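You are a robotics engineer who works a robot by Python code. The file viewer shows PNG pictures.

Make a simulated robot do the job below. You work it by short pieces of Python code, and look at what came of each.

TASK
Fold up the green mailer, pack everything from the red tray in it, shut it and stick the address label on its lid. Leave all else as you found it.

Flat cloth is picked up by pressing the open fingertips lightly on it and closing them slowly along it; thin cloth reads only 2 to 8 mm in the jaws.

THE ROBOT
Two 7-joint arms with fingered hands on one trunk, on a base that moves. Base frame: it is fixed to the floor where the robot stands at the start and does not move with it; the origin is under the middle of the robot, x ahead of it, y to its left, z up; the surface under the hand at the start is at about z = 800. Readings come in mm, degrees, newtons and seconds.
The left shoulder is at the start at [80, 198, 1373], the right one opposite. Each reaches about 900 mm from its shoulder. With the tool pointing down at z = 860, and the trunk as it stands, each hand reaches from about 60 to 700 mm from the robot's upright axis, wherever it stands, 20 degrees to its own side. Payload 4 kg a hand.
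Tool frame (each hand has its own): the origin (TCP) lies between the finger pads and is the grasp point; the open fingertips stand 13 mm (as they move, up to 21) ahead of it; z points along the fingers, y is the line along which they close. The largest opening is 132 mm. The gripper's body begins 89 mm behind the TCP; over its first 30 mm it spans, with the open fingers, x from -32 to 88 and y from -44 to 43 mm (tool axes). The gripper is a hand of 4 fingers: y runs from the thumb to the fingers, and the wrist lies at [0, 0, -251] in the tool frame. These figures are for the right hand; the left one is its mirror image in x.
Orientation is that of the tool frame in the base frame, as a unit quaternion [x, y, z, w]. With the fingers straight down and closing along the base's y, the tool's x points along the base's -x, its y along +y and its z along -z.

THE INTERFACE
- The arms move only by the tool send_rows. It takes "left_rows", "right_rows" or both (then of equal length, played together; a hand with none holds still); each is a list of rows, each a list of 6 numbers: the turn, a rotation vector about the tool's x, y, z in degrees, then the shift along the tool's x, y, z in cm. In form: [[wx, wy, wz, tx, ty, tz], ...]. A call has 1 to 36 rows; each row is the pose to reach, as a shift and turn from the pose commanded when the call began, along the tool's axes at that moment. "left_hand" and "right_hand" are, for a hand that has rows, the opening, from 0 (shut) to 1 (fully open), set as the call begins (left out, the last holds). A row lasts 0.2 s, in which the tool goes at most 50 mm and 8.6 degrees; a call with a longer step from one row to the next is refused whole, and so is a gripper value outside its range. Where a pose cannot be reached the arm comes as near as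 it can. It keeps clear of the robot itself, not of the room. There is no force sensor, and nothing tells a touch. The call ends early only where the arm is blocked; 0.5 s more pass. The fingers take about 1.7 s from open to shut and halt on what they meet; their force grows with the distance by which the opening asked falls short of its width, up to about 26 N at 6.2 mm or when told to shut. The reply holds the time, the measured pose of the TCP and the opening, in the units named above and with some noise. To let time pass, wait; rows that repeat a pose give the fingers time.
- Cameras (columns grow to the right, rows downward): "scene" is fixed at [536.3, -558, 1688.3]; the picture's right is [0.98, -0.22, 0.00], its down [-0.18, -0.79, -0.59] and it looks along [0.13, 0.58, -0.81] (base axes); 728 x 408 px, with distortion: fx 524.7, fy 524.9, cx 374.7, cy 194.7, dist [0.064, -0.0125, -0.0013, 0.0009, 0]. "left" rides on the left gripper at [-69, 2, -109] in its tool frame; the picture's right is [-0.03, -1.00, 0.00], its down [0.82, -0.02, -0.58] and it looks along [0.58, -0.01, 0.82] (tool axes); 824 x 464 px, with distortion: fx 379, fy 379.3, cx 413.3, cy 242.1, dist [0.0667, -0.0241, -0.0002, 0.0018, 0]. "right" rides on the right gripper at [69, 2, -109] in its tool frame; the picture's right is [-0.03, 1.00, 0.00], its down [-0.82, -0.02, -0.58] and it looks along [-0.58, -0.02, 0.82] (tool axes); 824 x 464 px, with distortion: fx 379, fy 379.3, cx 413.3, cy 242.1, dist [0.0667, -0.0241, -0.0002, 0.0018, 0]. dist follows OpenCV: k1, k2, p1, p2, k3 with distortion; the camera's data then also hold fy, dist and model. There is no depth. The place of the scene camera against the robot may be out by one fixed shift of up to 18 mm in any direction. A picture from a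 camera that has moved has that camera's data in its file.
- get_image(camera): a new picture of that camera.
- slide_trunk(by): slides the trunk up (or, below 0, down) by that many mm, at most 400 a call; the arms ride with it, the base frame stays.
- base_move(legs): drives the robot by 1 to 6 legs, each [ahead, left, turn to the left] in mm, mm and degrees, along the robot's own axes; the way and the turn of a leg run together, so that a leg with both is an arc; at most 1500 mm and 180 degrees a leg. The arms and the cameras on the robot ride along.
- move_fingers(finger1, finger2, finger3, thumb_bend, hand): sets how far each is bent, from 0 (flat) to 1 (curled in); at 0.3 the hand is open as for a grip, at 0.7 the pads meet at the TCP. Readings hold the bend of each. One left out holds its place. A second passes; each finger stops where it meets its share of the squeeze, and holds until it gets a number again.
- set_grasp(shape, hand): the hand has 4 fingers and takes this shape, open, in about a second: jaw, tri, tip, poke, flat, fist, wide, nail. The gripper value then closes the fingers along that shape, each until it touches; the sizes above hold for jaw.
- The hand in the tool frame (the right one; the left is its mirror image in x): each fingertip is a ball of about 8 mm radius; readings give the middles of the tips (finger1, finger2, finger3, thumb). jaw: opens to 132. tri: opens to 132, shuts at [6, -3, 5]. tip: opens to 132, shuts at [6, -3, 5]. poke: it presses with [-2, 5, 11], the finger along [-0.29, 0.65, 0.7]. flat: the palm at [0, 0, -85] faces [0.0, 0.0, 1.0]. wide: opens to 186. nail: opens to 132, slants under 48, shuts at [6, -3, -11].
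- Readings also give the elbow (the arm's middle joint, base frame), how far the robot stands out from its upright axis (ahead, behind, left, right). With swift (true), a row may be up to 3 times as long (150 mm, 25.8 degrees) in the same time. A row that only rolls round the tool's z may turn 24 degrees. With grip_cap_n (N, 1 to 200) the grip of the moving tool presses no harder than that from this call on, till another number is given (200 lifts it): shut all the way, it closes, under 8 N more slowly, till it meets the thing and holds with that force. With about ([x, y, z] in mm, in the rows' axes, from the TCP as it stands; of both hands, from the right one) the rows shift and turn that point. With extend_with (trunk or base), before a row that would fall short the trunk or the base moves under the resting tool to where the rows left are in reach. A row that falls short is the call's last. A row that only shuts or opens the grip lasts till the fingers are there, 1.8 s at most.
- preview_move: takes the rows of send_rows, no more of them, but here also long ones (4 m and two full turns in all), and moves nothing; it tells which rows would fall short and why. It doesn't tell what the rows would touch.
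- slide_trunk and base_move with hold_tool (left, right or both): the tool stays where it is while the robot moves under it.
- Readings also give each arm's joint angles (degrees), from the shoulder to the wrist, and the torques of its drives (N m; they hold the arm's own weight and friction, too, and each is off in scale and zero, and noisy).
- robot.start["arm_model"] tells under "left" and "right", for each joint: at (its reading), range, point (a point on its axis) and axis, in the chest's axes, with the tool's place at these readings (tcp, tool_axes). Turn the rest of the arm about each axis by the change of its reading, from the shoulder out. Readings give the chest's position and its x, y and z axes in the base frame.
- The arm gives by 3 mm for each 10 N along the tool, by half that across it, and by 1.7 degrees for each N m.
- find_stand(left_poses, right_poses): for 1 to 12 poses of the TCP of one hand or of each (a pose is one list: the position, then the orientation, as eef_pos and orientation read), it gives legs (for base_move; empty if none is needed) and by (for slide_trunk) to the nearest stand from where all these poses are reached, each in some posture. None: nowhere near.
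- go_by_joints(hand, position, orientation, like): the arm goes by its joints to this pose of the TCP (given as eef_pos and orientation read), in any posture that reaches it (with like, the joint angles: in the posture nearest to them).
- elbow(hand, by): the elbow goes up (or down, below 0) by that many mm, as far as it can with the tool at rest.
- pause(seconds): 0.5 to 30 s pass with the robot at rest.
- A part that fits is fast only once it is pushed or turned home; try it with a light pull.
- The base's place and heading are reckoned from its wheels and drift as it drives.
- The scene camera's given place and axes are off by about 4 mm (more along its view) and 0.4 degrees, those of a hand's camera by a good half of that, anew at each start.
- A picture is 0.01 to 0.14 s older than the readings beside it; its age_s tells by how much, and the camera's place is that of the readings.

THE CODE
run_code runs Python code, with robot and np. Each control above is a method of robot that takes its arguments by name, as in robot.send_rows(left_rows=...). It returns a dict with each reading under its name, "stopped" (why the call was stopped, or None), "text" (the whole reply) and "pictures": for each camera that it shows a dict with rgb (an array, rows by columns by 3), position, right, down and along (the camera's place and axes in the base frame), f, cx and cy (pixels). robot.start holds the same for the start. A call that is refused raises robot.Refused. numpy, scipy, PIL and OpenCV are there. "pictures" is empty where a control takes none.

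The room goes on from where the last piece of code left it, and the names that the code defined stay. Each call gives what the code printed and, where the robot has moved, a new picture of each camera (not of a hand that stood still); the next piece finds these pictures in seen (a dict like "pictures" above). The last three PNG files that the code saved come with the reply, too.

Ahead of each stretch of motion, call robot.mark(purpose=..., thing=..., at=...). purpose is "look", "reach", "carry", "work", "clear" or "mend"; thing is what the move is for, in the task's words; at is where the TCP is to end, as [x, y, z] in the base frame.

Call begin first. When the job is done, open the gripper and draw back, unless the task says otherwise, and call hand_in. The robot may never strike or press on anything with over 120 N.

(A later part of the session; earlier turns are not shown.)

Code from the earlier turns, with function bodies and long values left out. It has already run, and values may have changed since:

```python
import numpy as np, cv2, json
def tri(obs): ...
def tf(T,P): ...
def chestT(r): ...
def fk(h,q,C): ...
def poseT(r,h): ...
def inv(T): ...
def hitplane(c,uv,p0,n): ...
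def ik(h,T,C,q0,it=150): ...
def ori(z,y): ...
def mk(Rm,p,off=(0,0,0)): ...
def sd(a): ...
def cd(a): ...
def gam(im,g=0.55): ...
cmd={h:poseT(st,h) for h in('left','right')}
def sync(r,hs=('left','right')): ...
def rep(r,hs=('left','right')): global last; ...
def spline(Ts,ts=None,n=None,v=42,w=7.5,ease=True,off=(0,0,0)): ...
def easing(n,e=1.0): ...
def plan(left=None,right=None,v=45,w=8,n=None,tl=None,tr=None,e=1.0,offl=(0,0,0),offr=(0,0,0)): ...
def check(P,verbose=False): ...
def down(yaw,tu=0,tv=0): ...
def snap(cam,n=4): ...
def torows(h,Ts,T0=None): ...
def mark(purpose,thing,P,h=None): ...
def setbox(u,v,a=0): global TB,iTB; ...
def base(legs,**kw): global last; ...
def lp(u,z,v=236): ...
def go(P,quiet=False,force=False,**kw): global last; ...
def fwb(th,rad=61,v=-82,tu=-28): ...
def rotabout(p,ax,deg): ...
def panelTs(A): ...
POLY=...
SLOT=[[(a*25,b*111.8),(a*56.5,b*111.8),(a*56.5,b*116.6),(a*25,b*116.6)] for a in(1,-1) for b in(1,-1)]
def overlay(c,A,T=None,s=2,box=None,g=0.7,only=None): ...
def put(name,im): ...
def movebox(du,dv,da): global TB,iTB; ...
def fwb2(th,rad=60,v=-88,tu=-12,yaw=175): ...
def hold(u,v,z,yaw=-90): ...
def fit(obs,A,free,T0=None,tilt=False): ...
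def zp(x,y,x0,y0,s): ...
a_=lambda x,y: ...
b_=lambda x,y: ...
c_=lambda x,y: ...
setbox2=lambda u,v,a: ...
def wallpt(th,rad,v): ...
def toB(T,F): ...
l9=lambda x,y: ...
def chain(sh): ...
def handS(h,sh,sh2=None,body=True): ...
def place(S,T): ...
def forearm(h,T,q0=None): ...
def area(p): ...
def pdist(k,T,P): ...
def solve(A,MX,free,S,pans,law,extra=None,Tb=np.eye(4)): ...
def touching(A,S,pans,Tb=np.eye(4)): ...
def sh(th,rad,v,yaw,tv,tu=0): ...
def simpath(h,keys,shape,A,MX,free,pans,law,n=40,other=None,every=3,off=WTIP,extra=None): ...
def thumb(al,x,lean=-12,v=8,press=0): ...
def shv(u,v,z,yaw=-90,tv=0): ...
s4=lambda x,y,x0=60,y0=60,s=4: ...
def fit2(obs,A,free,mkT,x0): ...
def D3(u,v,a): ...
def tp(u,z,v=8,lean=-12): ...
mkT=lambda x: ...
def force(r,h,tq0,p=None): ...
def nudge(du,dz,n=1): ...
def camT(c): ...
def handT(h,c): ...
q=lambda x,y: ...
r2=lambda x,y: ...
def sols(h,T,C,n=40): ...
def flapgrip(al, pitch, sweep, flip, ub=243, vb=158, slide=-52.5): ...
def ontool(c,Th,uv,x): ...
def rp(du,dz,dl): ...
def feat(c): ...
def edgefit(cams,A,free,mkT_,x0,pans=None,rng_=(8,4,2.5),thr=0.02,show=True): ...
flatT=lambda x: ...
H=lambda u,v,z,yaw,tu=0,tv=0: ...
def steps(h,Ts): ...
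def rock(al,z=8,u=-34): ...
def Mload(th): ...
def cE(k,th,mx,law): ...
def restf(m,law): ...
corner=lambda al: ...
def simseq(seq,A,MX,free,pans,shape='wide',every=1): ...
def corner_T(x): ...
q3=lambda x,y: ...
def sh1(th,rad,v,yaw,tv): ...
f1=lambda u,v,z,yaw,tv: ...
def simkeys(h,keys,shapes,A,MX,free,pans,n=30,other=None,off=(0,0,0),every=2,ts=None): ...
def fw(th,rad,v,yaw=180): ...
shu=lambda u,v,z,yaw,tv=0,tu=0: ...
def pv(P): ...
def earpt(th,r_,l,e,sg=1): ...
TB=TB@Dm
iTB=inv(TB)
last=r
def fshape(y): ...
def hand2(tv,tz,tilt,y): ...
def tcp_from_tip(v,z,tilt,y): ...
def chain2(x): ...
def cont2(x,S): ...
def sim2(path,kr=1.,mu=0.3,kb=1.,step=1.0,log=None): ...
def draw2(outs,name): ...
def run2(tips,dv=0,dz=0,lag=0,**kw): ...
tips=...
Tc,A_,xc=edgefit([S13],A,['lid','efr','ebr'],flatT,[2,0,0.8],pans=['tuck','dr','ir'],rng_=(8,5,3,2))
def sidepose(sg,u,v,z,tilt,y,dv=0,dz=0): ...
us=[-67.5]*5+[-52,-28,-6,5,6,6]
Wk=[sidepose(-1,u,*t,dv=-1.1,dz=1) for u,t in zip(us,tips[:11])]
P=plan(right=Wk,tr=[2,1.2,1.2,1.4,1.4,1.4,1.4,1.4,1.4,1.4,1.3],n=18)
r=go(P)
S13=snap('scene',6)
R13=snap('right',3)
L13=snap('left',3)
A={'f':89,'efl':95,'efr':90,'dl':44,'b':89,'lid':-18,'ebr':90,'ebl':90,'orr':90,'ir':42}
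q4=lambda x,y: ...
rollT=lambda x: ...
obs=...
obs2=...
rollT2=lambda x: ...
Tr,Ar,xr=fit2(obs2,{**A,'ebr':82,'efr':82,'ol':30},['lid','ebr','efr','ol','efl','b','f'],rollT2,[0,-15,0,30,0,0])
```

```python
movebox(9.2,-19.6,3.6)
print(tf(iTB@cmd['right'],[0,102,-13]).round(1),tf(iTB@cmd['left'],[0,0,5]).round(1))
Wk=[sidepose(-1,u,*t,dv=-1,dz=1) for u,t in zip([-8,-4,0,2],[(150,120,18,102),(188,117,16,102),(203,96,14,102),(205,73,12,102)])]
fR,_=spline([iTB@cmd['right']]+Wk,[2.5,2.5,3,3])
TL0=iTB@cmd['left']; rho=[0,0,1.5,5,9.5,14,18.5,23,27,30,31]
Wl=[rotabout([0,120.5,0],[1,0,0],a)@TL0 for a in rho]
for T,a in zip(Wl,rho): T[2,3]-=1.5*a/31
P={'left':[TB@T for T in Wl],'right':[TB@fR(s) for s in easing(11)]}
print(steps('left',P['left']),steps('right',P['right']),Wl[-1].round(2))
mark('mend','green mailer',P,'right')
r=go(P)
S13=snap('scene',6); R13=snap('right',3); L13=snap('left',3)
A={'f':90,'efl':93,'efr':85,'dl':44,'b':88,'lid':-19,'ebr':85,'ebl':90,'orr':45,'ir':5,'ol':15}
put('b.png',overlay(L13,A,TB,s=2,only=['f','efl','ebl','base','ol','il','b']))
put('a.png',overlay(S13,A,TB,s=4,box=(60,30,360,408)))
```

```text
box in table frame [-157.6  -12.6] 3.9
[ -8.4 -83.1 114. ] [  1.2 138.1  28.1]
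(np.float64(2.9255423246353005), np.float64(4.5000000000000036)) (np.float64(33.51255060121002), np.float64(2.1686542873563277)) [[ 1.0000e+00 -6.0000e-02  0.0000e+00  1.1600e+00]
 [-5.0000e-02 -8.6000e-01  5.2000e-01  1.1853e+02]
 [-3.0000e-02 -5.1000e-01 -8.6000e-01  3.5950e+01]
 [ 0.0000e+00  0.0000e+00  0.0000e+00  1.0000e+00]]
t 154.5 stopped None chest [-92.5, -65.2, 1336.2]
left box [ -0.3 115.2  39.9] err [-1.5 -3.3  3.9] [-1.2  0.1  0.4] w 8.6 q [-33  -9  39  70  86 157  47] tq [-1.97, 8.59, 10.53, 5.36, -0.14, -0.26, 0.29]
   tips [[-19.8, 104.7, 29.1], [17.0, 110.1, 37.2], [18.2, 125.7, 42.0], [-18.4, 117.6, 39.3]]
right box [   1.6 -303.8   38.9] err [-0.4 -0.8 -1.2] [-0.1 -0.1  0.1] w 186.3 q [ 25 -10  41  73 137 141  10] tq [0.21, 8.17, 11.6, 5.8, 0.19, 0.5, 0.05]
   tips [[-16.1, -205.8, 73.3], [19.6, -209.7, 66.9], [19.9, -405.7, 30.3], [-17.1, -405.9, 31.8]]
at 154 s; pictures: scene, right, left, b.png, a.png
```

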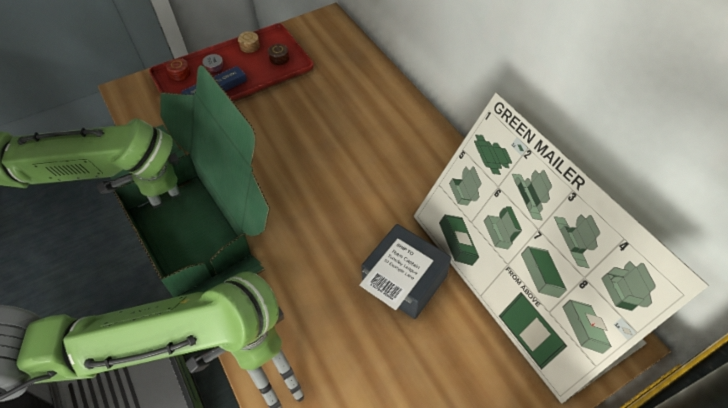

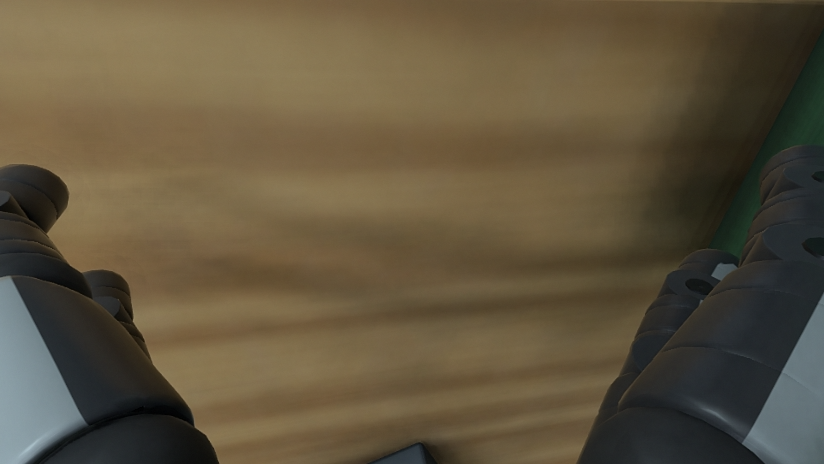

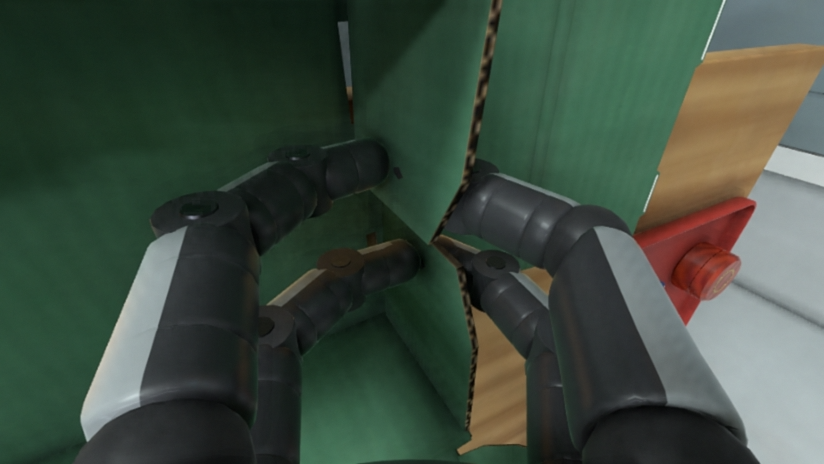

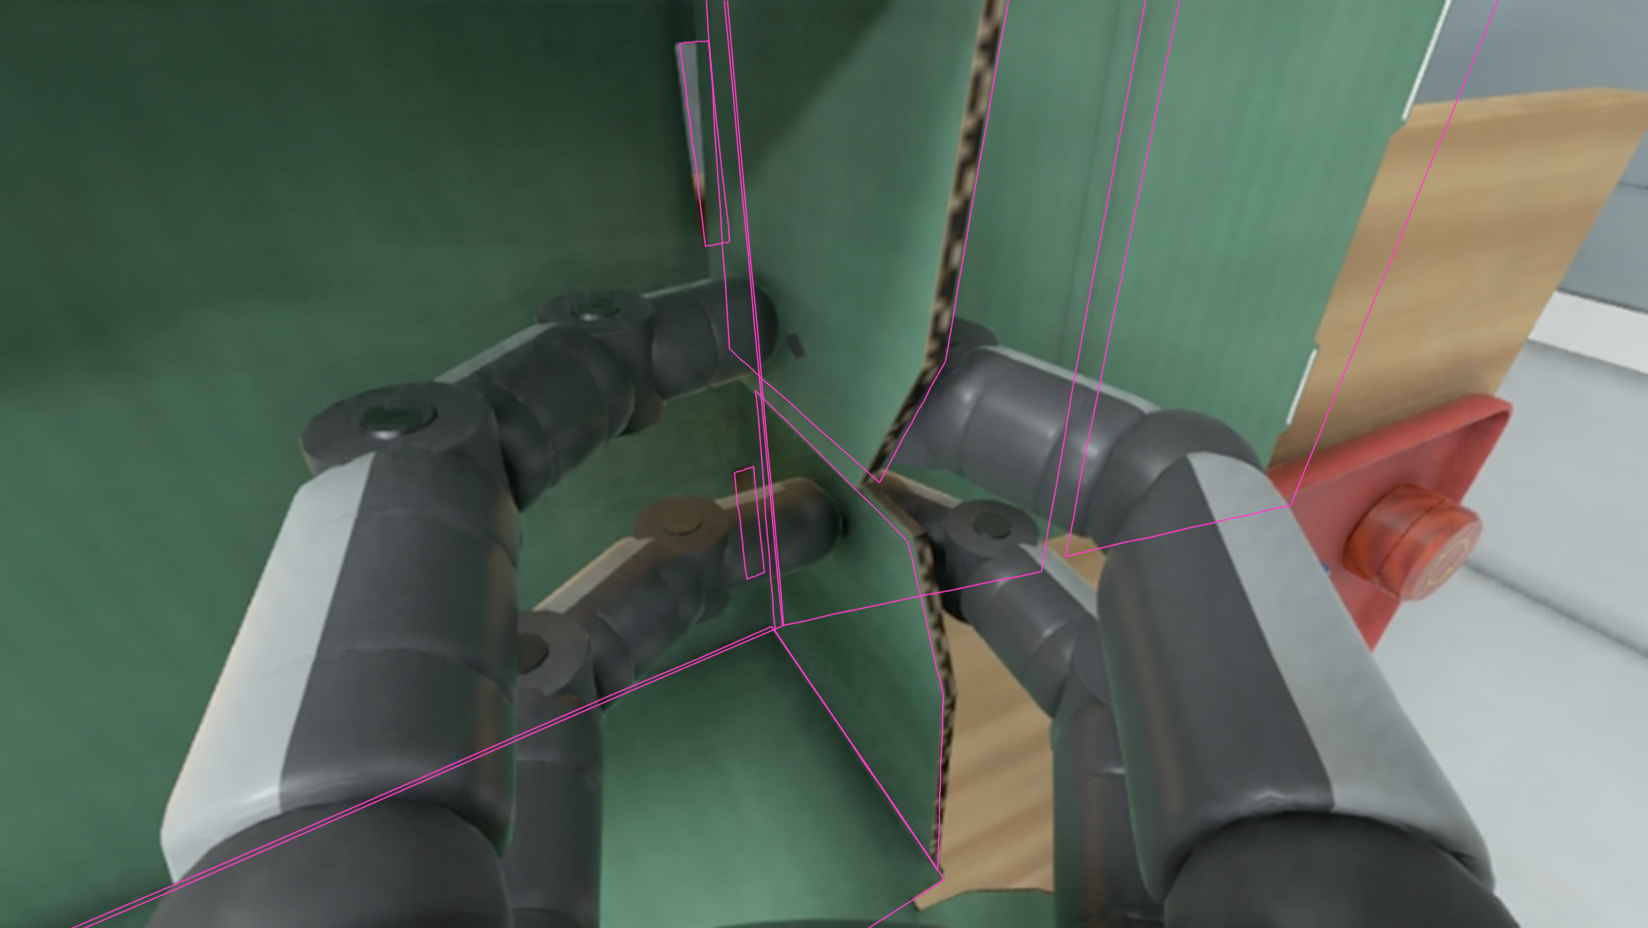

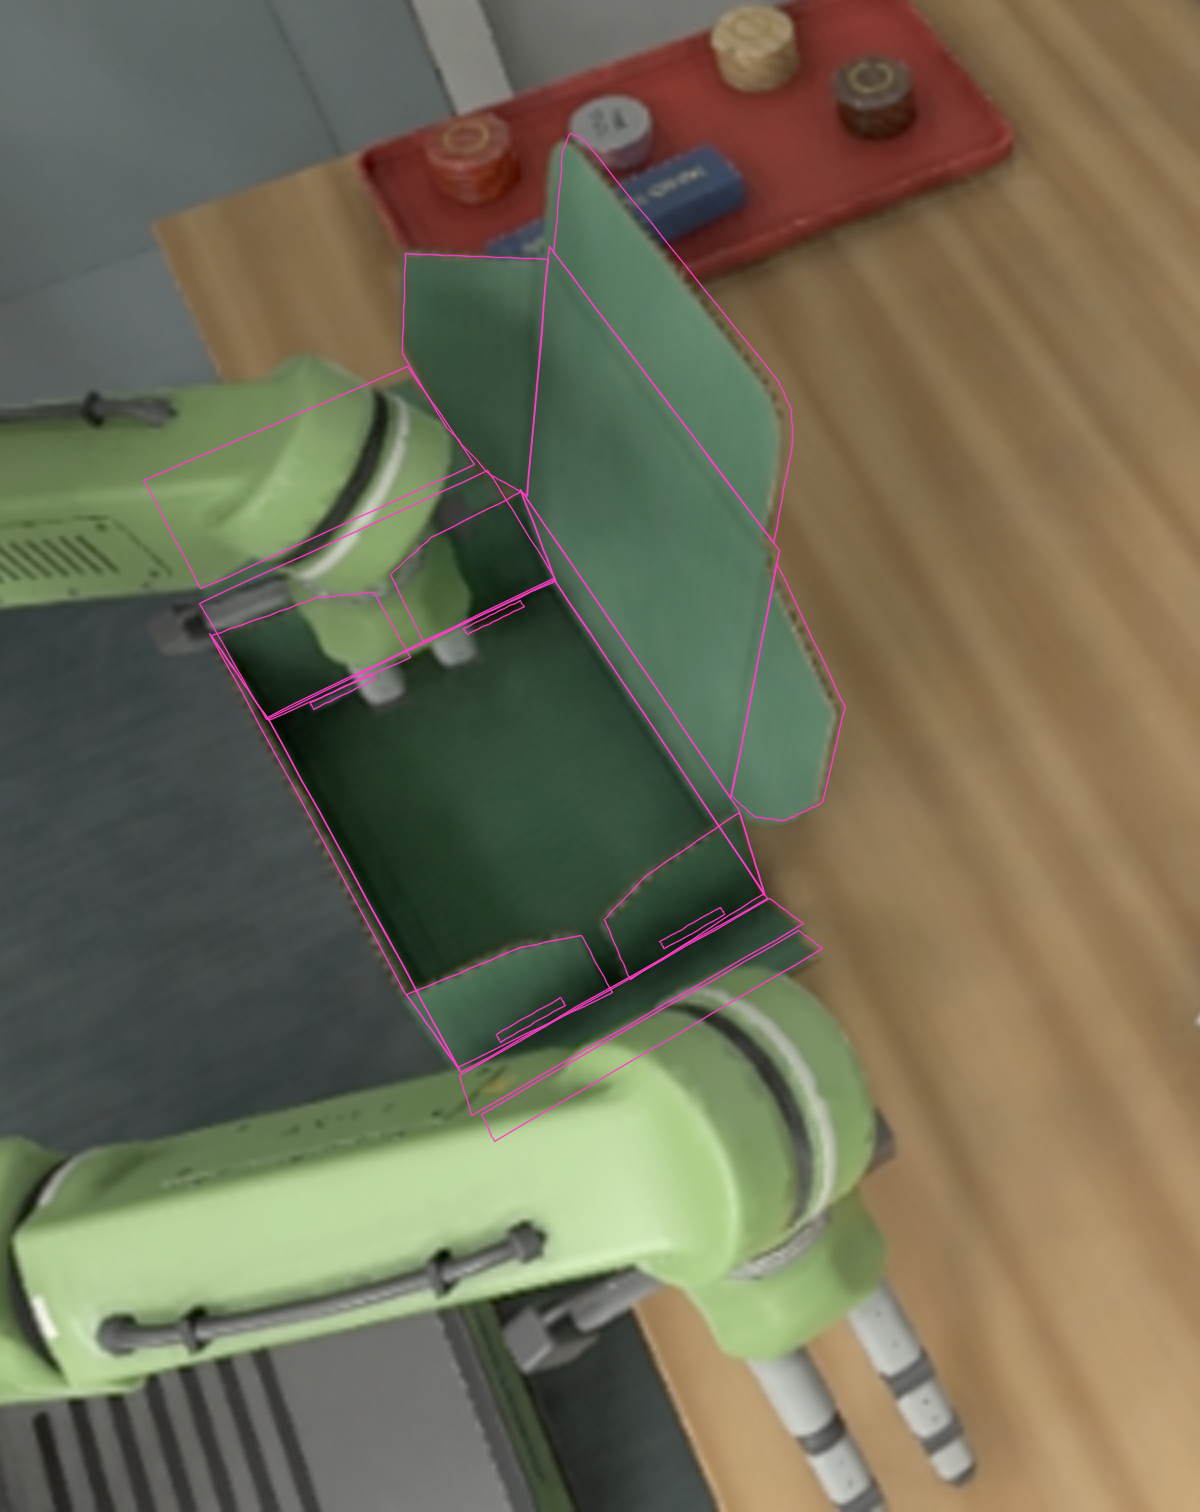

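```python
Wk=[sidepose(-1,3,*t,dv=-1.5,dz=1) for t in [(184,92,14,102),(158,106,16,102),(135,118,18,102),(126,133,20,102),(111,136,20,102),(93,130,20,102)]]
P=plan(right=Wk,tr=[1.5,1.5,1.5,1.2,1.2,1.4],n=9)
mark('work','green mailer',P,'right')
r=go(P); rep(r,('left',))
S13=snap('scene',6); R13=snap('right',3); L13=snap('left',3)
A={'f':89,'efl':94,'efr':90,'dl':44,'b':88,'lid':-19,'ebr':90,'ebl':90,'orr':90,'ir':42,'ol':5}
put('b.png',overlay(R13,A,TB,s=2,only=['f','efr','ebr','base','or','ir','b']))
put('a.png',overlay(S13,A,TB,s=4,box=(60,30,360,408)))
```

```text
t 156.8 stopped None chest [-92.7, -65.7, 1336.3]
right box [   3.2 -187.    83.2] err [ 0.2 -1.  -0.7] [ 0.2  0.  -0.1] w 186.3 q [ 13 -17  47  81 137 154  17] tq [-0.55, 7.23, 10.48, 5.13, 0.71, 0.7, 0.04]
   tips [[-14.1, -94.9, 131.4], [21.6, -98.0, 124.4], [21.0, -286.6, 59.9], [-15.9, -286.9, 61.5]]
t 156.8 stopped None chest [-92.7, -65.7, 1336.3]
left box [ -0.4 115.   40. ] err [-1.6 -3.6  4. ] [-1.3 -0.2  0.4] w 8.6 q [-33  -9  39  70  86 157  48] tq [-1.65, 8.79, 10.2, 5.56, -0.14, -0.22, 0.25]
   tips [[-19.9, 104.4, 29.1], [16.9, 109.8, 37.4], [18.0, 125.4, 42.2], [-18.7, 117.1, 39.6]]
at 157 s; pictures: scene, right, b.png, a.png
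```

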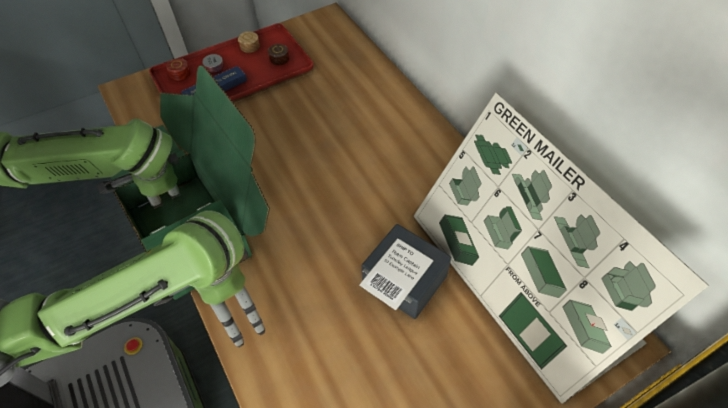

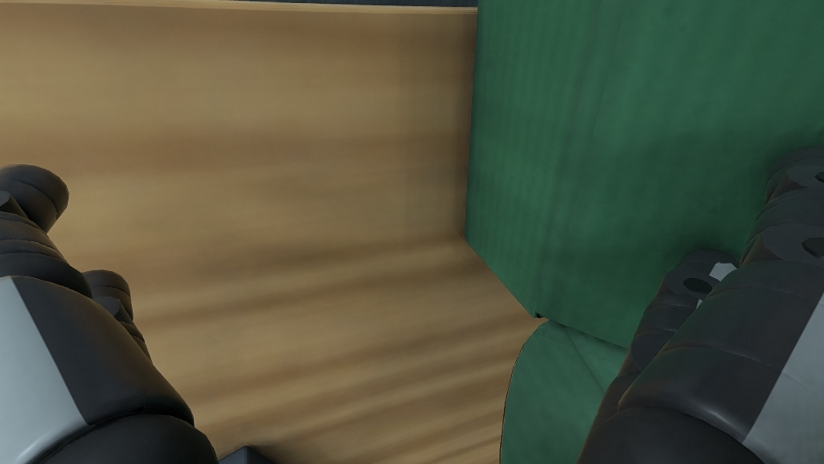

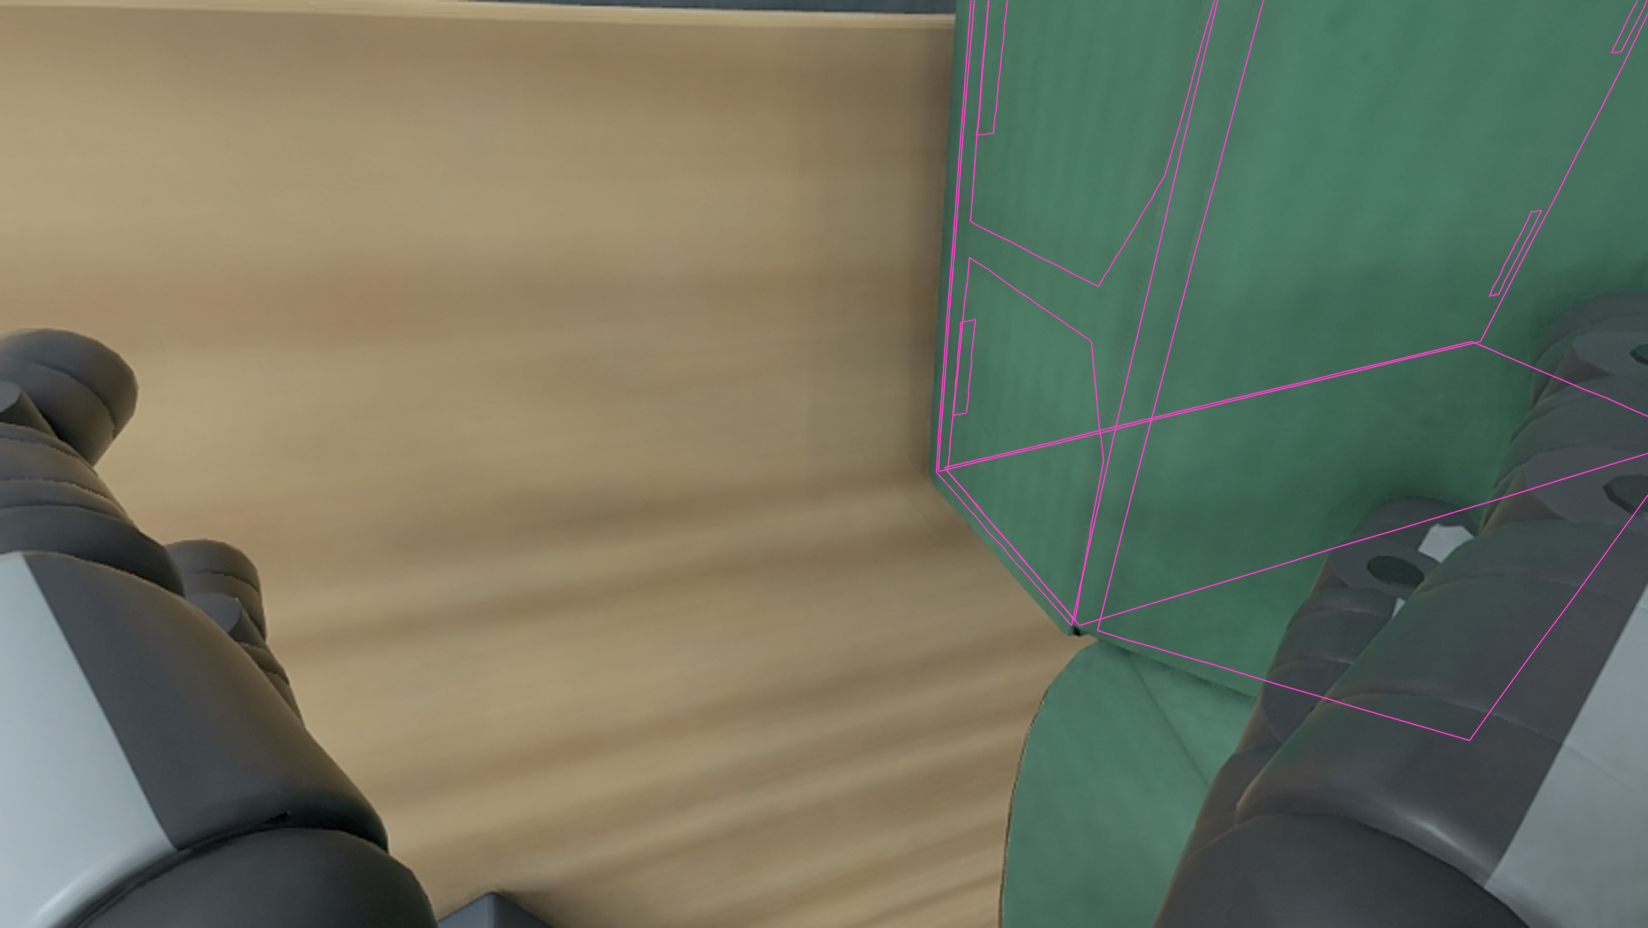

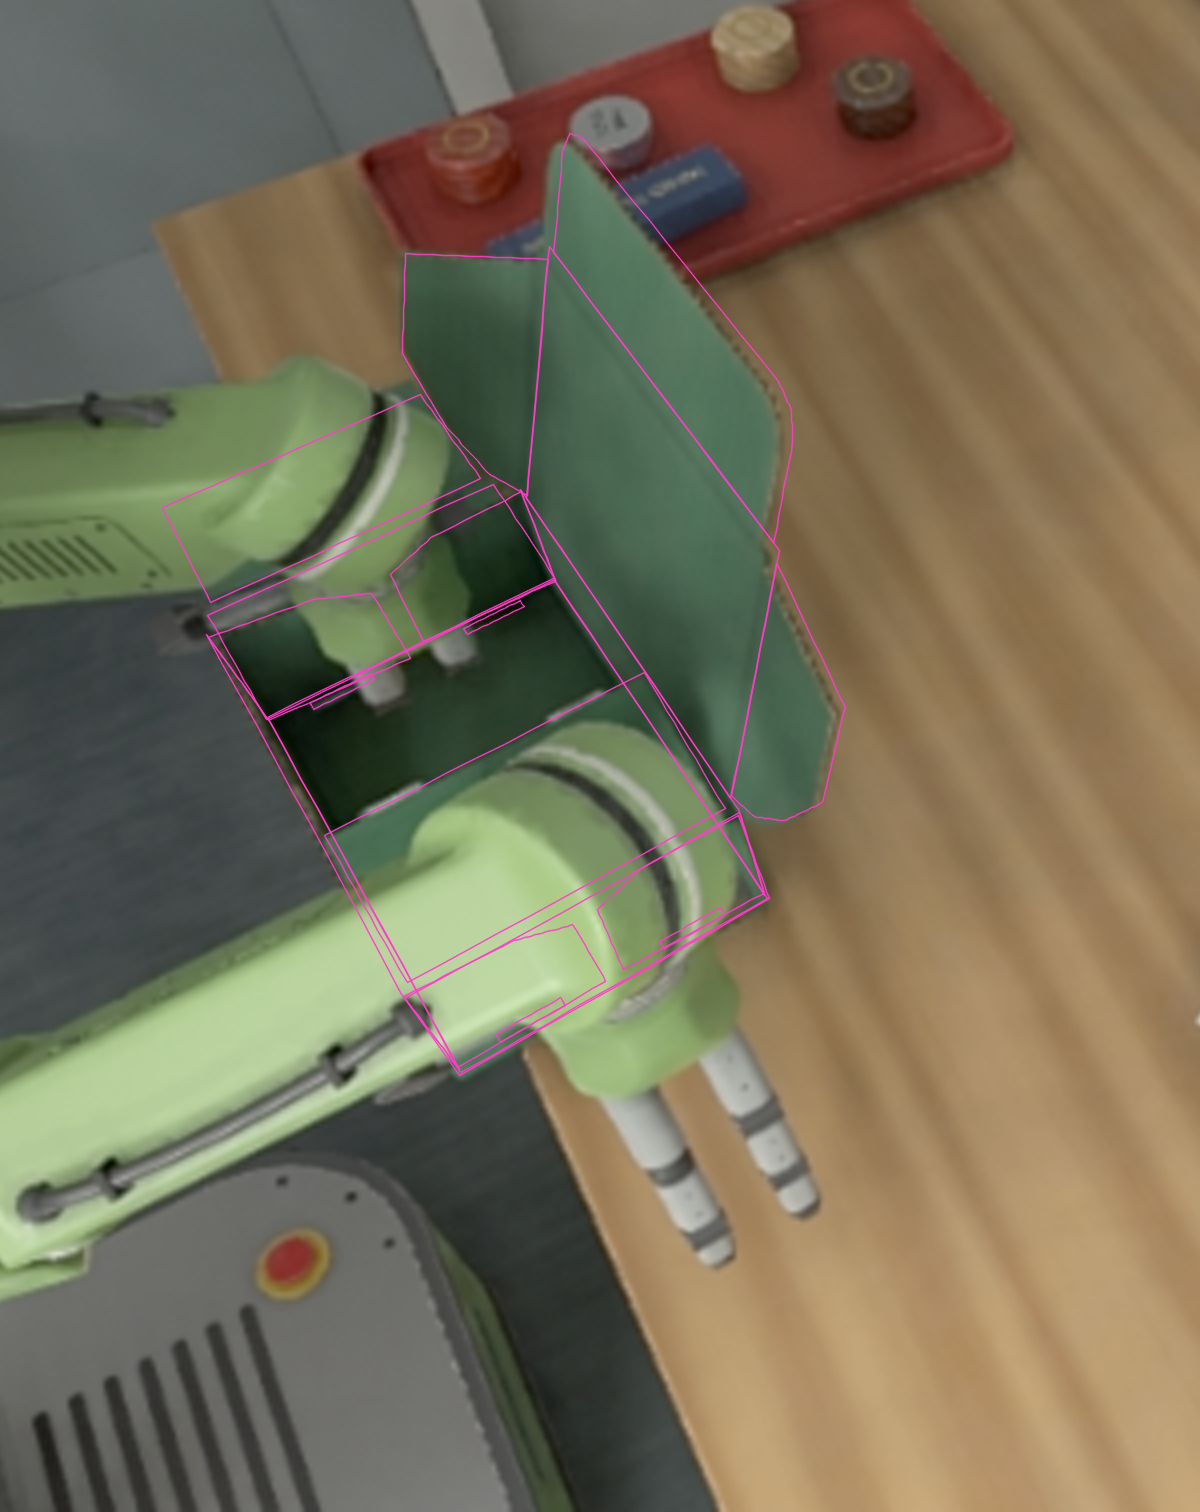

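```python
tipsB=[(91,128,20,98),(87,124,20,91),(83,119,20,83),(79,114,20,74),(75,108,20,62),(71,102,20,50),(67,96,20,39),(65,91,19.5,34),(64,83,16,34),(63.5,74,11,34)]
P={'right':[TB@sidepose(-1,3,*t,dv=-1.5,dz=1) for t in tipsB]}
print(steps('right',P['right']))
mark('work','green mailer',P,'right')
r=go(P,right_hand=52/186); rep(r,('left',))
S13=snap('scene',6); R13=snap('right',3); L13=snap('left',3)
A={'f':89,'efl':94,'efr':90,'dl':44,'b':88,'lid':-19,'ebr':90,'ebl':90,'orr':90,'ir':107,'ol':5}
put('b.png',overlay(R13,A,TB,s=2,only=['f','efr','ebr','base','or','ir','b']))
put('a.png',overlay(S13,A,TB,s=4,box=(60,30,360,408)))
```

```text
(np.float64(15.33430325380705), np.float64(4.9999999999999964))
t 159.4 stopped None chest [-93.0, -65.0, 1336.3]
right box [   3.6 -100.    73. ] err [ 0.6 -0.6 -0.7] [-0.4 -0.2 -0.1] w 48.5 q [ -7 -16  39  90 133 146  40] tq [-1.06, 6.91, 10.54, 5.46, 0.96, 0.73, -0.07]
   tips [[-14.0, -73.0, 74.4], [21.9, -72.7, 74.5], [21.3, -128.7, 62.2], [-16.5, -131.6, 62.1]]
t 159.4 stopped None chest [-93.0, -65.0, 1336.3]
left box [ -0.5 115.2  40.1] err [-1.6 -3.3  4.1] [-1.4 -0.2  0.4] w 8.5 q [-33  -9  39  70  86 157  48] tq [-1.25, 8.39, 10.89, 4.95, -0.31, -0.3, 0.22]
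   tips [[-19.9, 104.6, 29.3], [16.8, 109.4, 36.6], [18.1, 124.0, 41.4], [-18.2, 116.4, 39.8]]
at 161 s; pictures: scene, right, b.png, a.png
```

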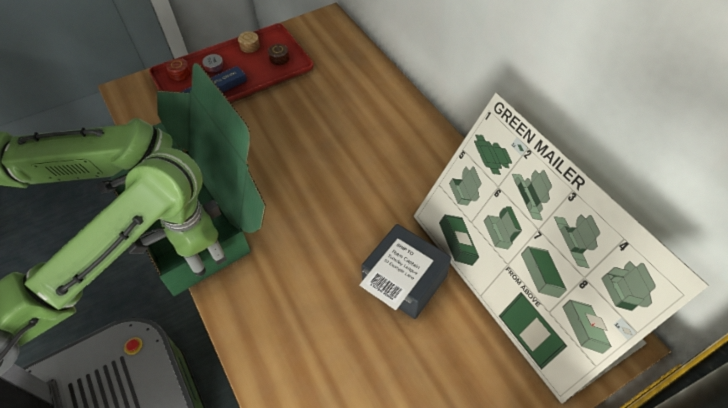

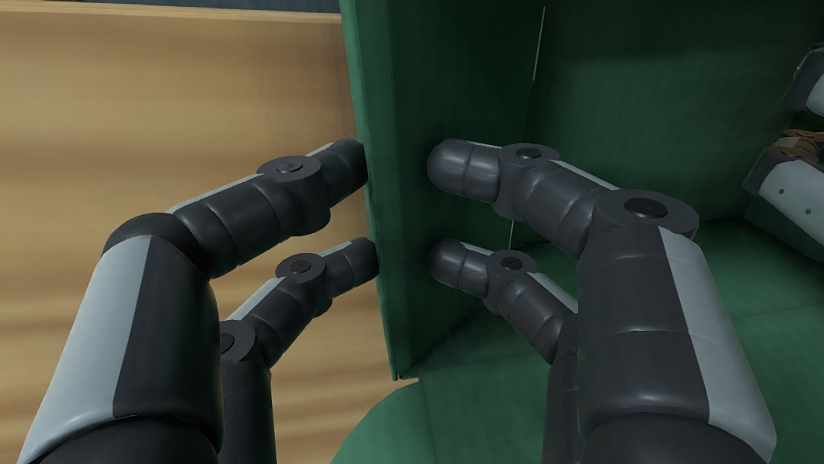

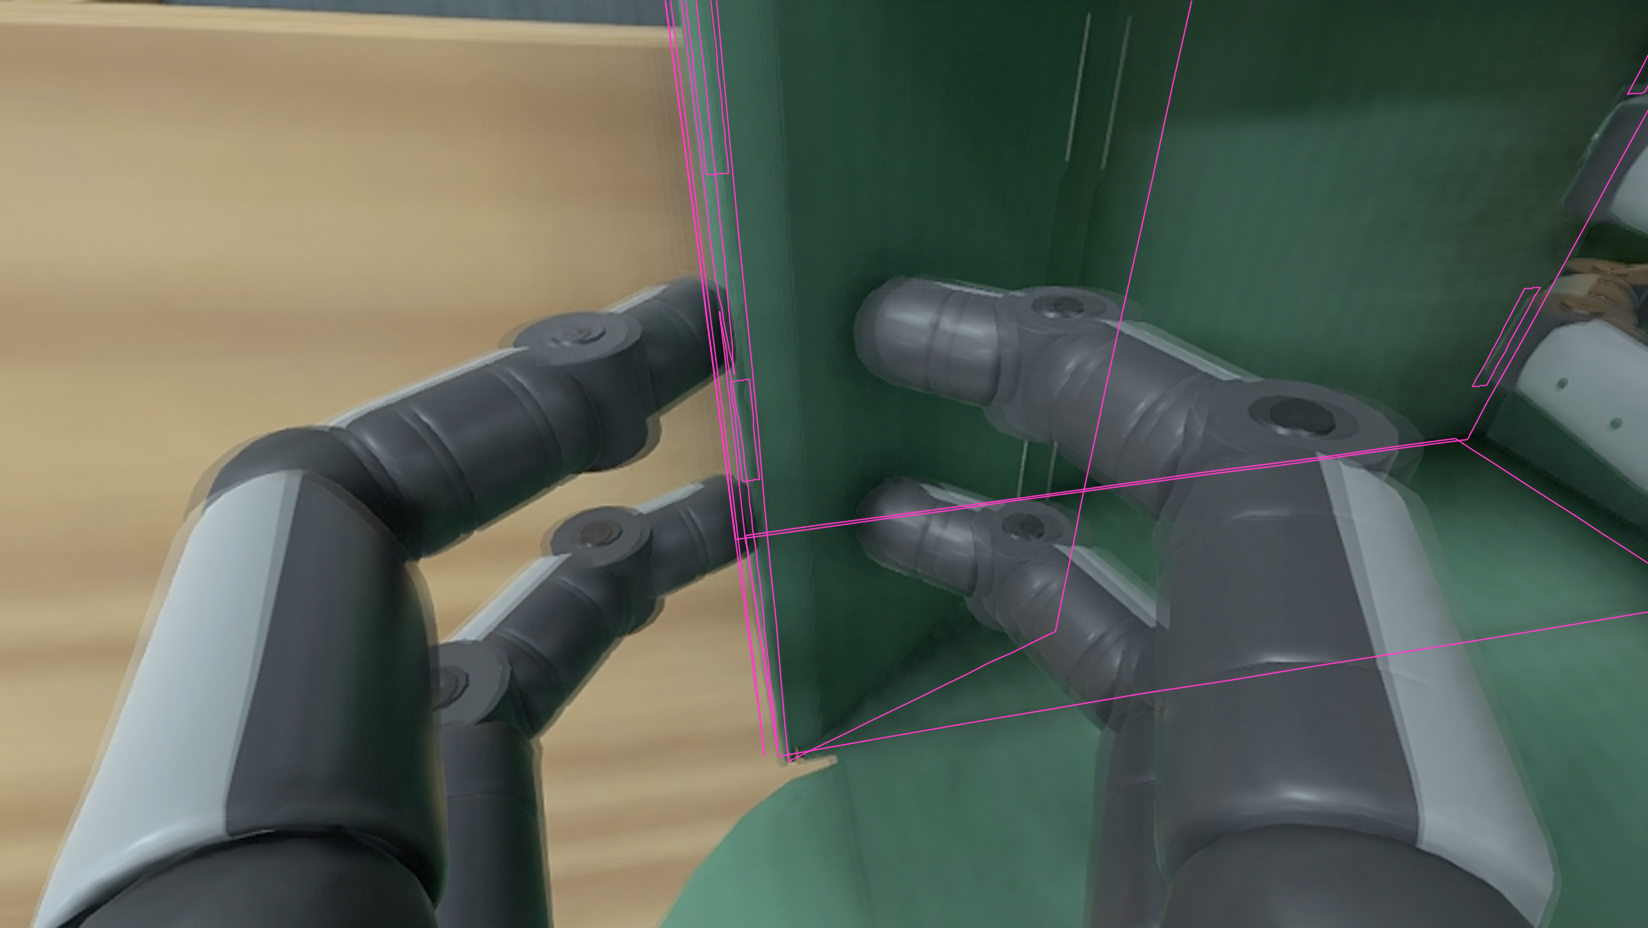

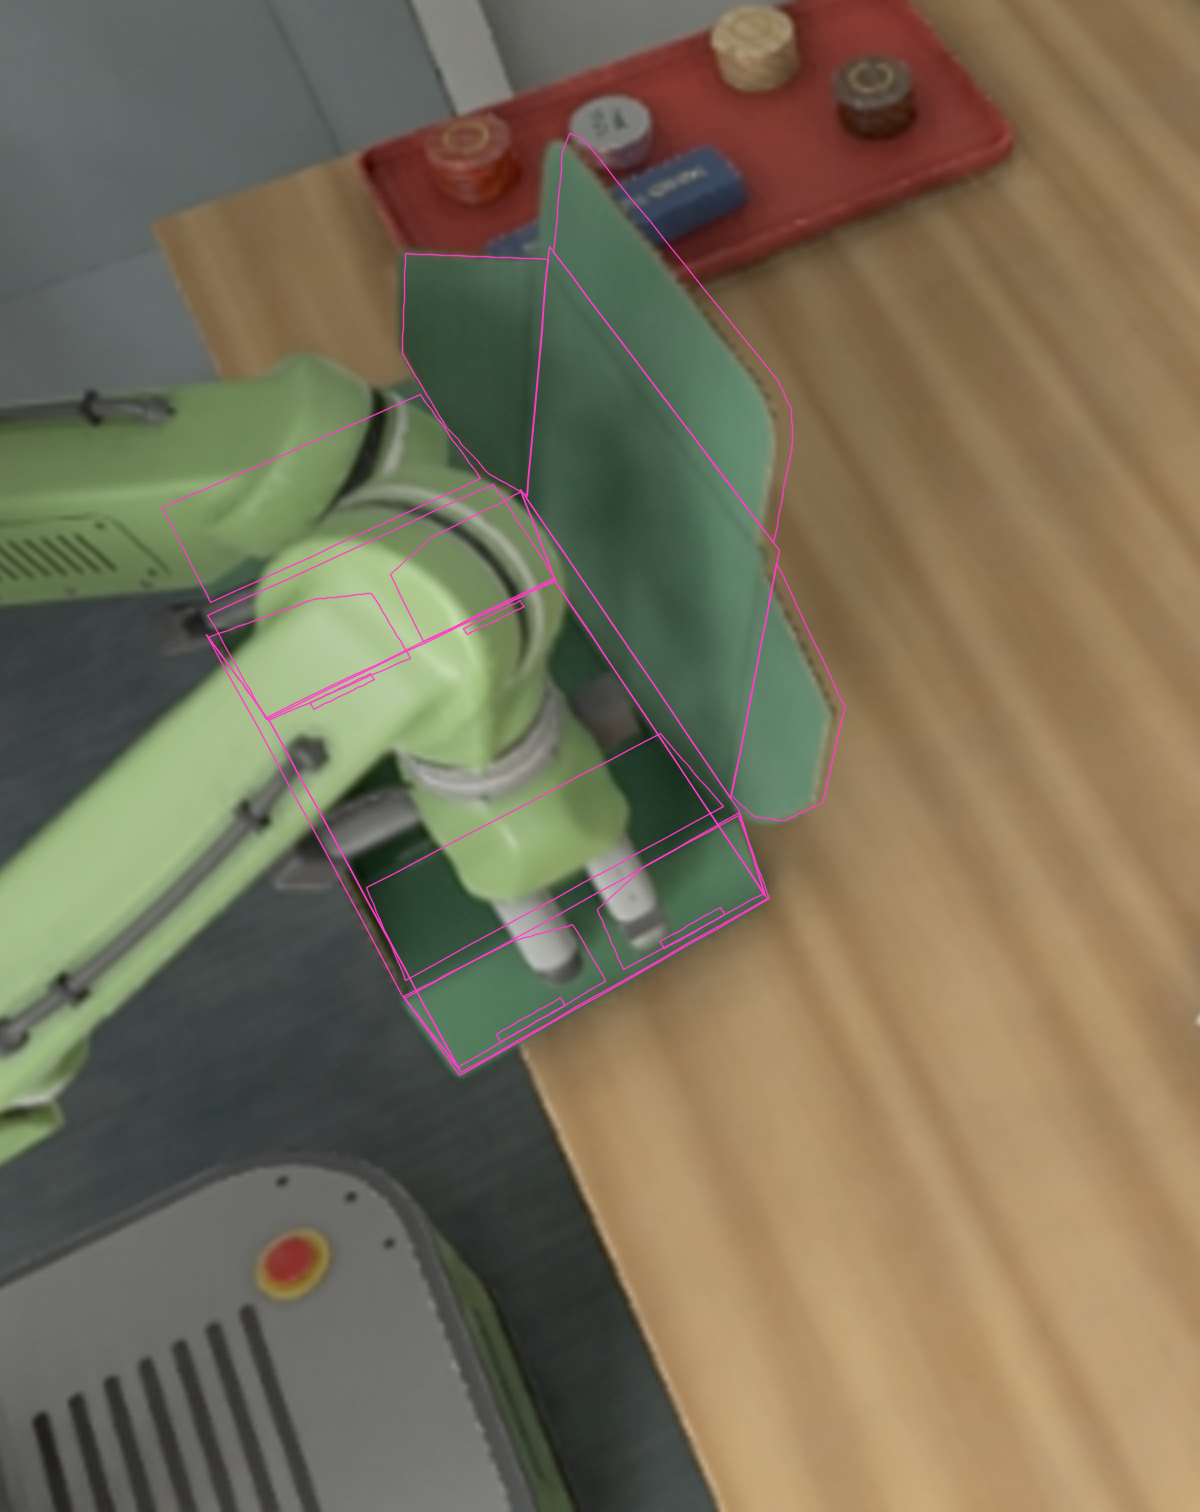

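```python
r=robot.get_image(camera='right'); print([k for k in r.keys()])
print(last['right_bend'],last['right_fingertips'])
R13=snap('right',3)
for fold in (107,):
    put('b.png',overlay(R13,{**A,'ir':120},TB,s=2,only=['f','efr','ebr','base','or','ir','b'],g=0.5))
Th=handT('right',R13)
for nm,uv,x in [('f1 tip',(905,327),18),('f1 DIP',(1058,304),27),('f1 PIP',(1290,414),29),('th DIP',(575,334),27),('f2 tip',(895,522),-18)]:
    p=ontool(R13,Th,r2(*uv),x); print(nm,p.round(1),tf(iTB@Th,p).round(1))
print((iTB@Th)[:3,3])
```

```text
['stopped', 'text', 'taken', 'pictures']
[0.59, 0.59, 0.57, 0.54] [[17.6, 26.8, 3.5], [-18.3, 27.1, 3.6], [-17.7, -30.2, 5.4], [20.1, -33.1, 4.8]]
f1 tip [18.  13.5  5.7] [-14.3 -88.9  67.9]
f1 DIP [27.  33.2 -8.5] [-23.3 -72.   85.5]
f1 PIP [ 29.   47.1 -43.3] [-25.3 -64.8 122.2]
th DIP [ 27.  -33.  -14.7] [ -23.5 -138.4   79.5]
f2 tip [-18.   12.4   0.1] [ 21.7 -91.1  73.3]
[   3.63082779 -103.28460929   71.10031082]
at 161 s; pictures: b.png
```

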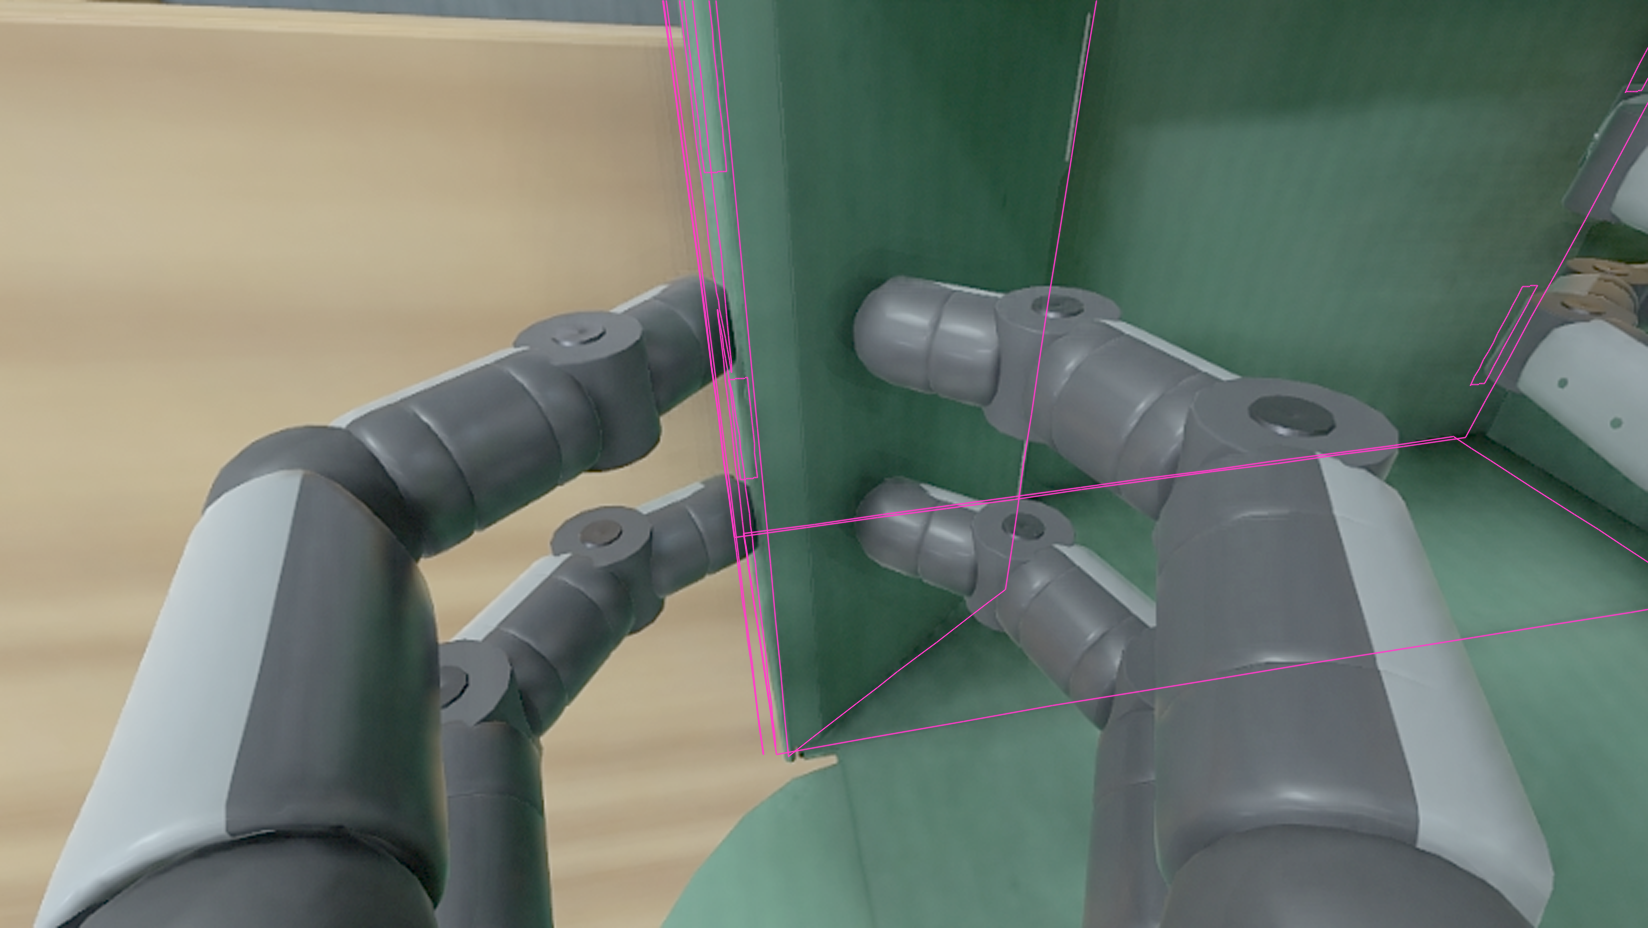

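```python
Wr=[mk(down(90,0,-t),[3,v,z]) for v,z,t in [(-103,71,10),(-108,65,8),(-113,56,5),(-116.5,46,2.5),(-118,37,1),(-118.5,31,0),(-118.5,29,0)]]
TL0=iTB@cmd['left']; pc=tf(TL0,[0,0,2])
Wl=[rotabout(pc,[-1,0,0],a)@TL0 for a in (1.5,5,9,13,15.5,16,16)]
P={'left':[TB@T for T in Wl],'right':[TB@T for T in Wr]}
mark('work','green mailer',P,'right')
r=go(P,right_hand=0.0)
print(r['right_bend'],r['right_fingertips'])
S13=snap('scene',6); R13=snap('right',3); L13=snap('left',3)
A={'f':89,'efl':94,'efr':90,'dl':44,'b':89,'lid':-19,'ebr':90,'ebl':90,'orr':90,'ir':180,'ol':5}
put('b.png',overlay(R13,A,TB,s=2,only=['f','base','or','ir','b'],g=0.5))
put('a.png',cv2.resize(gam(R13['rgb'],0.45)[0:464,280:560],None,fx=3,fy=3,interpolation=cv2.INTER_CUBIC))
```

```text
STOPPED stopped in row 7 (right hand): the arm was blocked; the commanded pose is now the measured one
t 162.6 stopped stopped in row 7 (right hand): the arm was blocked; the commanded pose is now the measured one chest [-90.2, -66.8, 1335.2]
left box [  2.  115.8  37.2] err [ 0.8 -3.3  1. ] [ 0.4 -0.4  0.8] w 8.9 q [-25 -12  34  85 104 149  50] tq [-1.38, 8.7, 10.16, 5.88, 0.2, -0.14, 0.23]
   tips [[-16.9, 101.8, 29.0], [19.8, 109.3, 33.6], [20.9, 121.9, 38.1], [-16.0, 113.5, 37.5]]
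right box [  10.3 -114.5   65.9] err [ 7.3  4.  36.9] [ 3.2 -1.4  0.1] w 22.5 q [-10 -16  39  89 126 144  41] tq [0.05, 4.55, 6.68, 2.55, -0.46, -0.64, -0.01]
   tips [[-7.2, -99.6, 64.3], [27.8, -100.0, 67.5], [28.5, -123.1, 65.7], [-9.0, -123.4, 64.3]]
[0.68, 0.68, 0.71, 0.66] [[17.5, 14.8, 2.0], [-17.6, 14.5, -0.4], [-18.2, -8.7, 0.1], [19.3, -9.0, 0.6]]
at 163 s; pictures: scene, right, left, b.png, a.png
```

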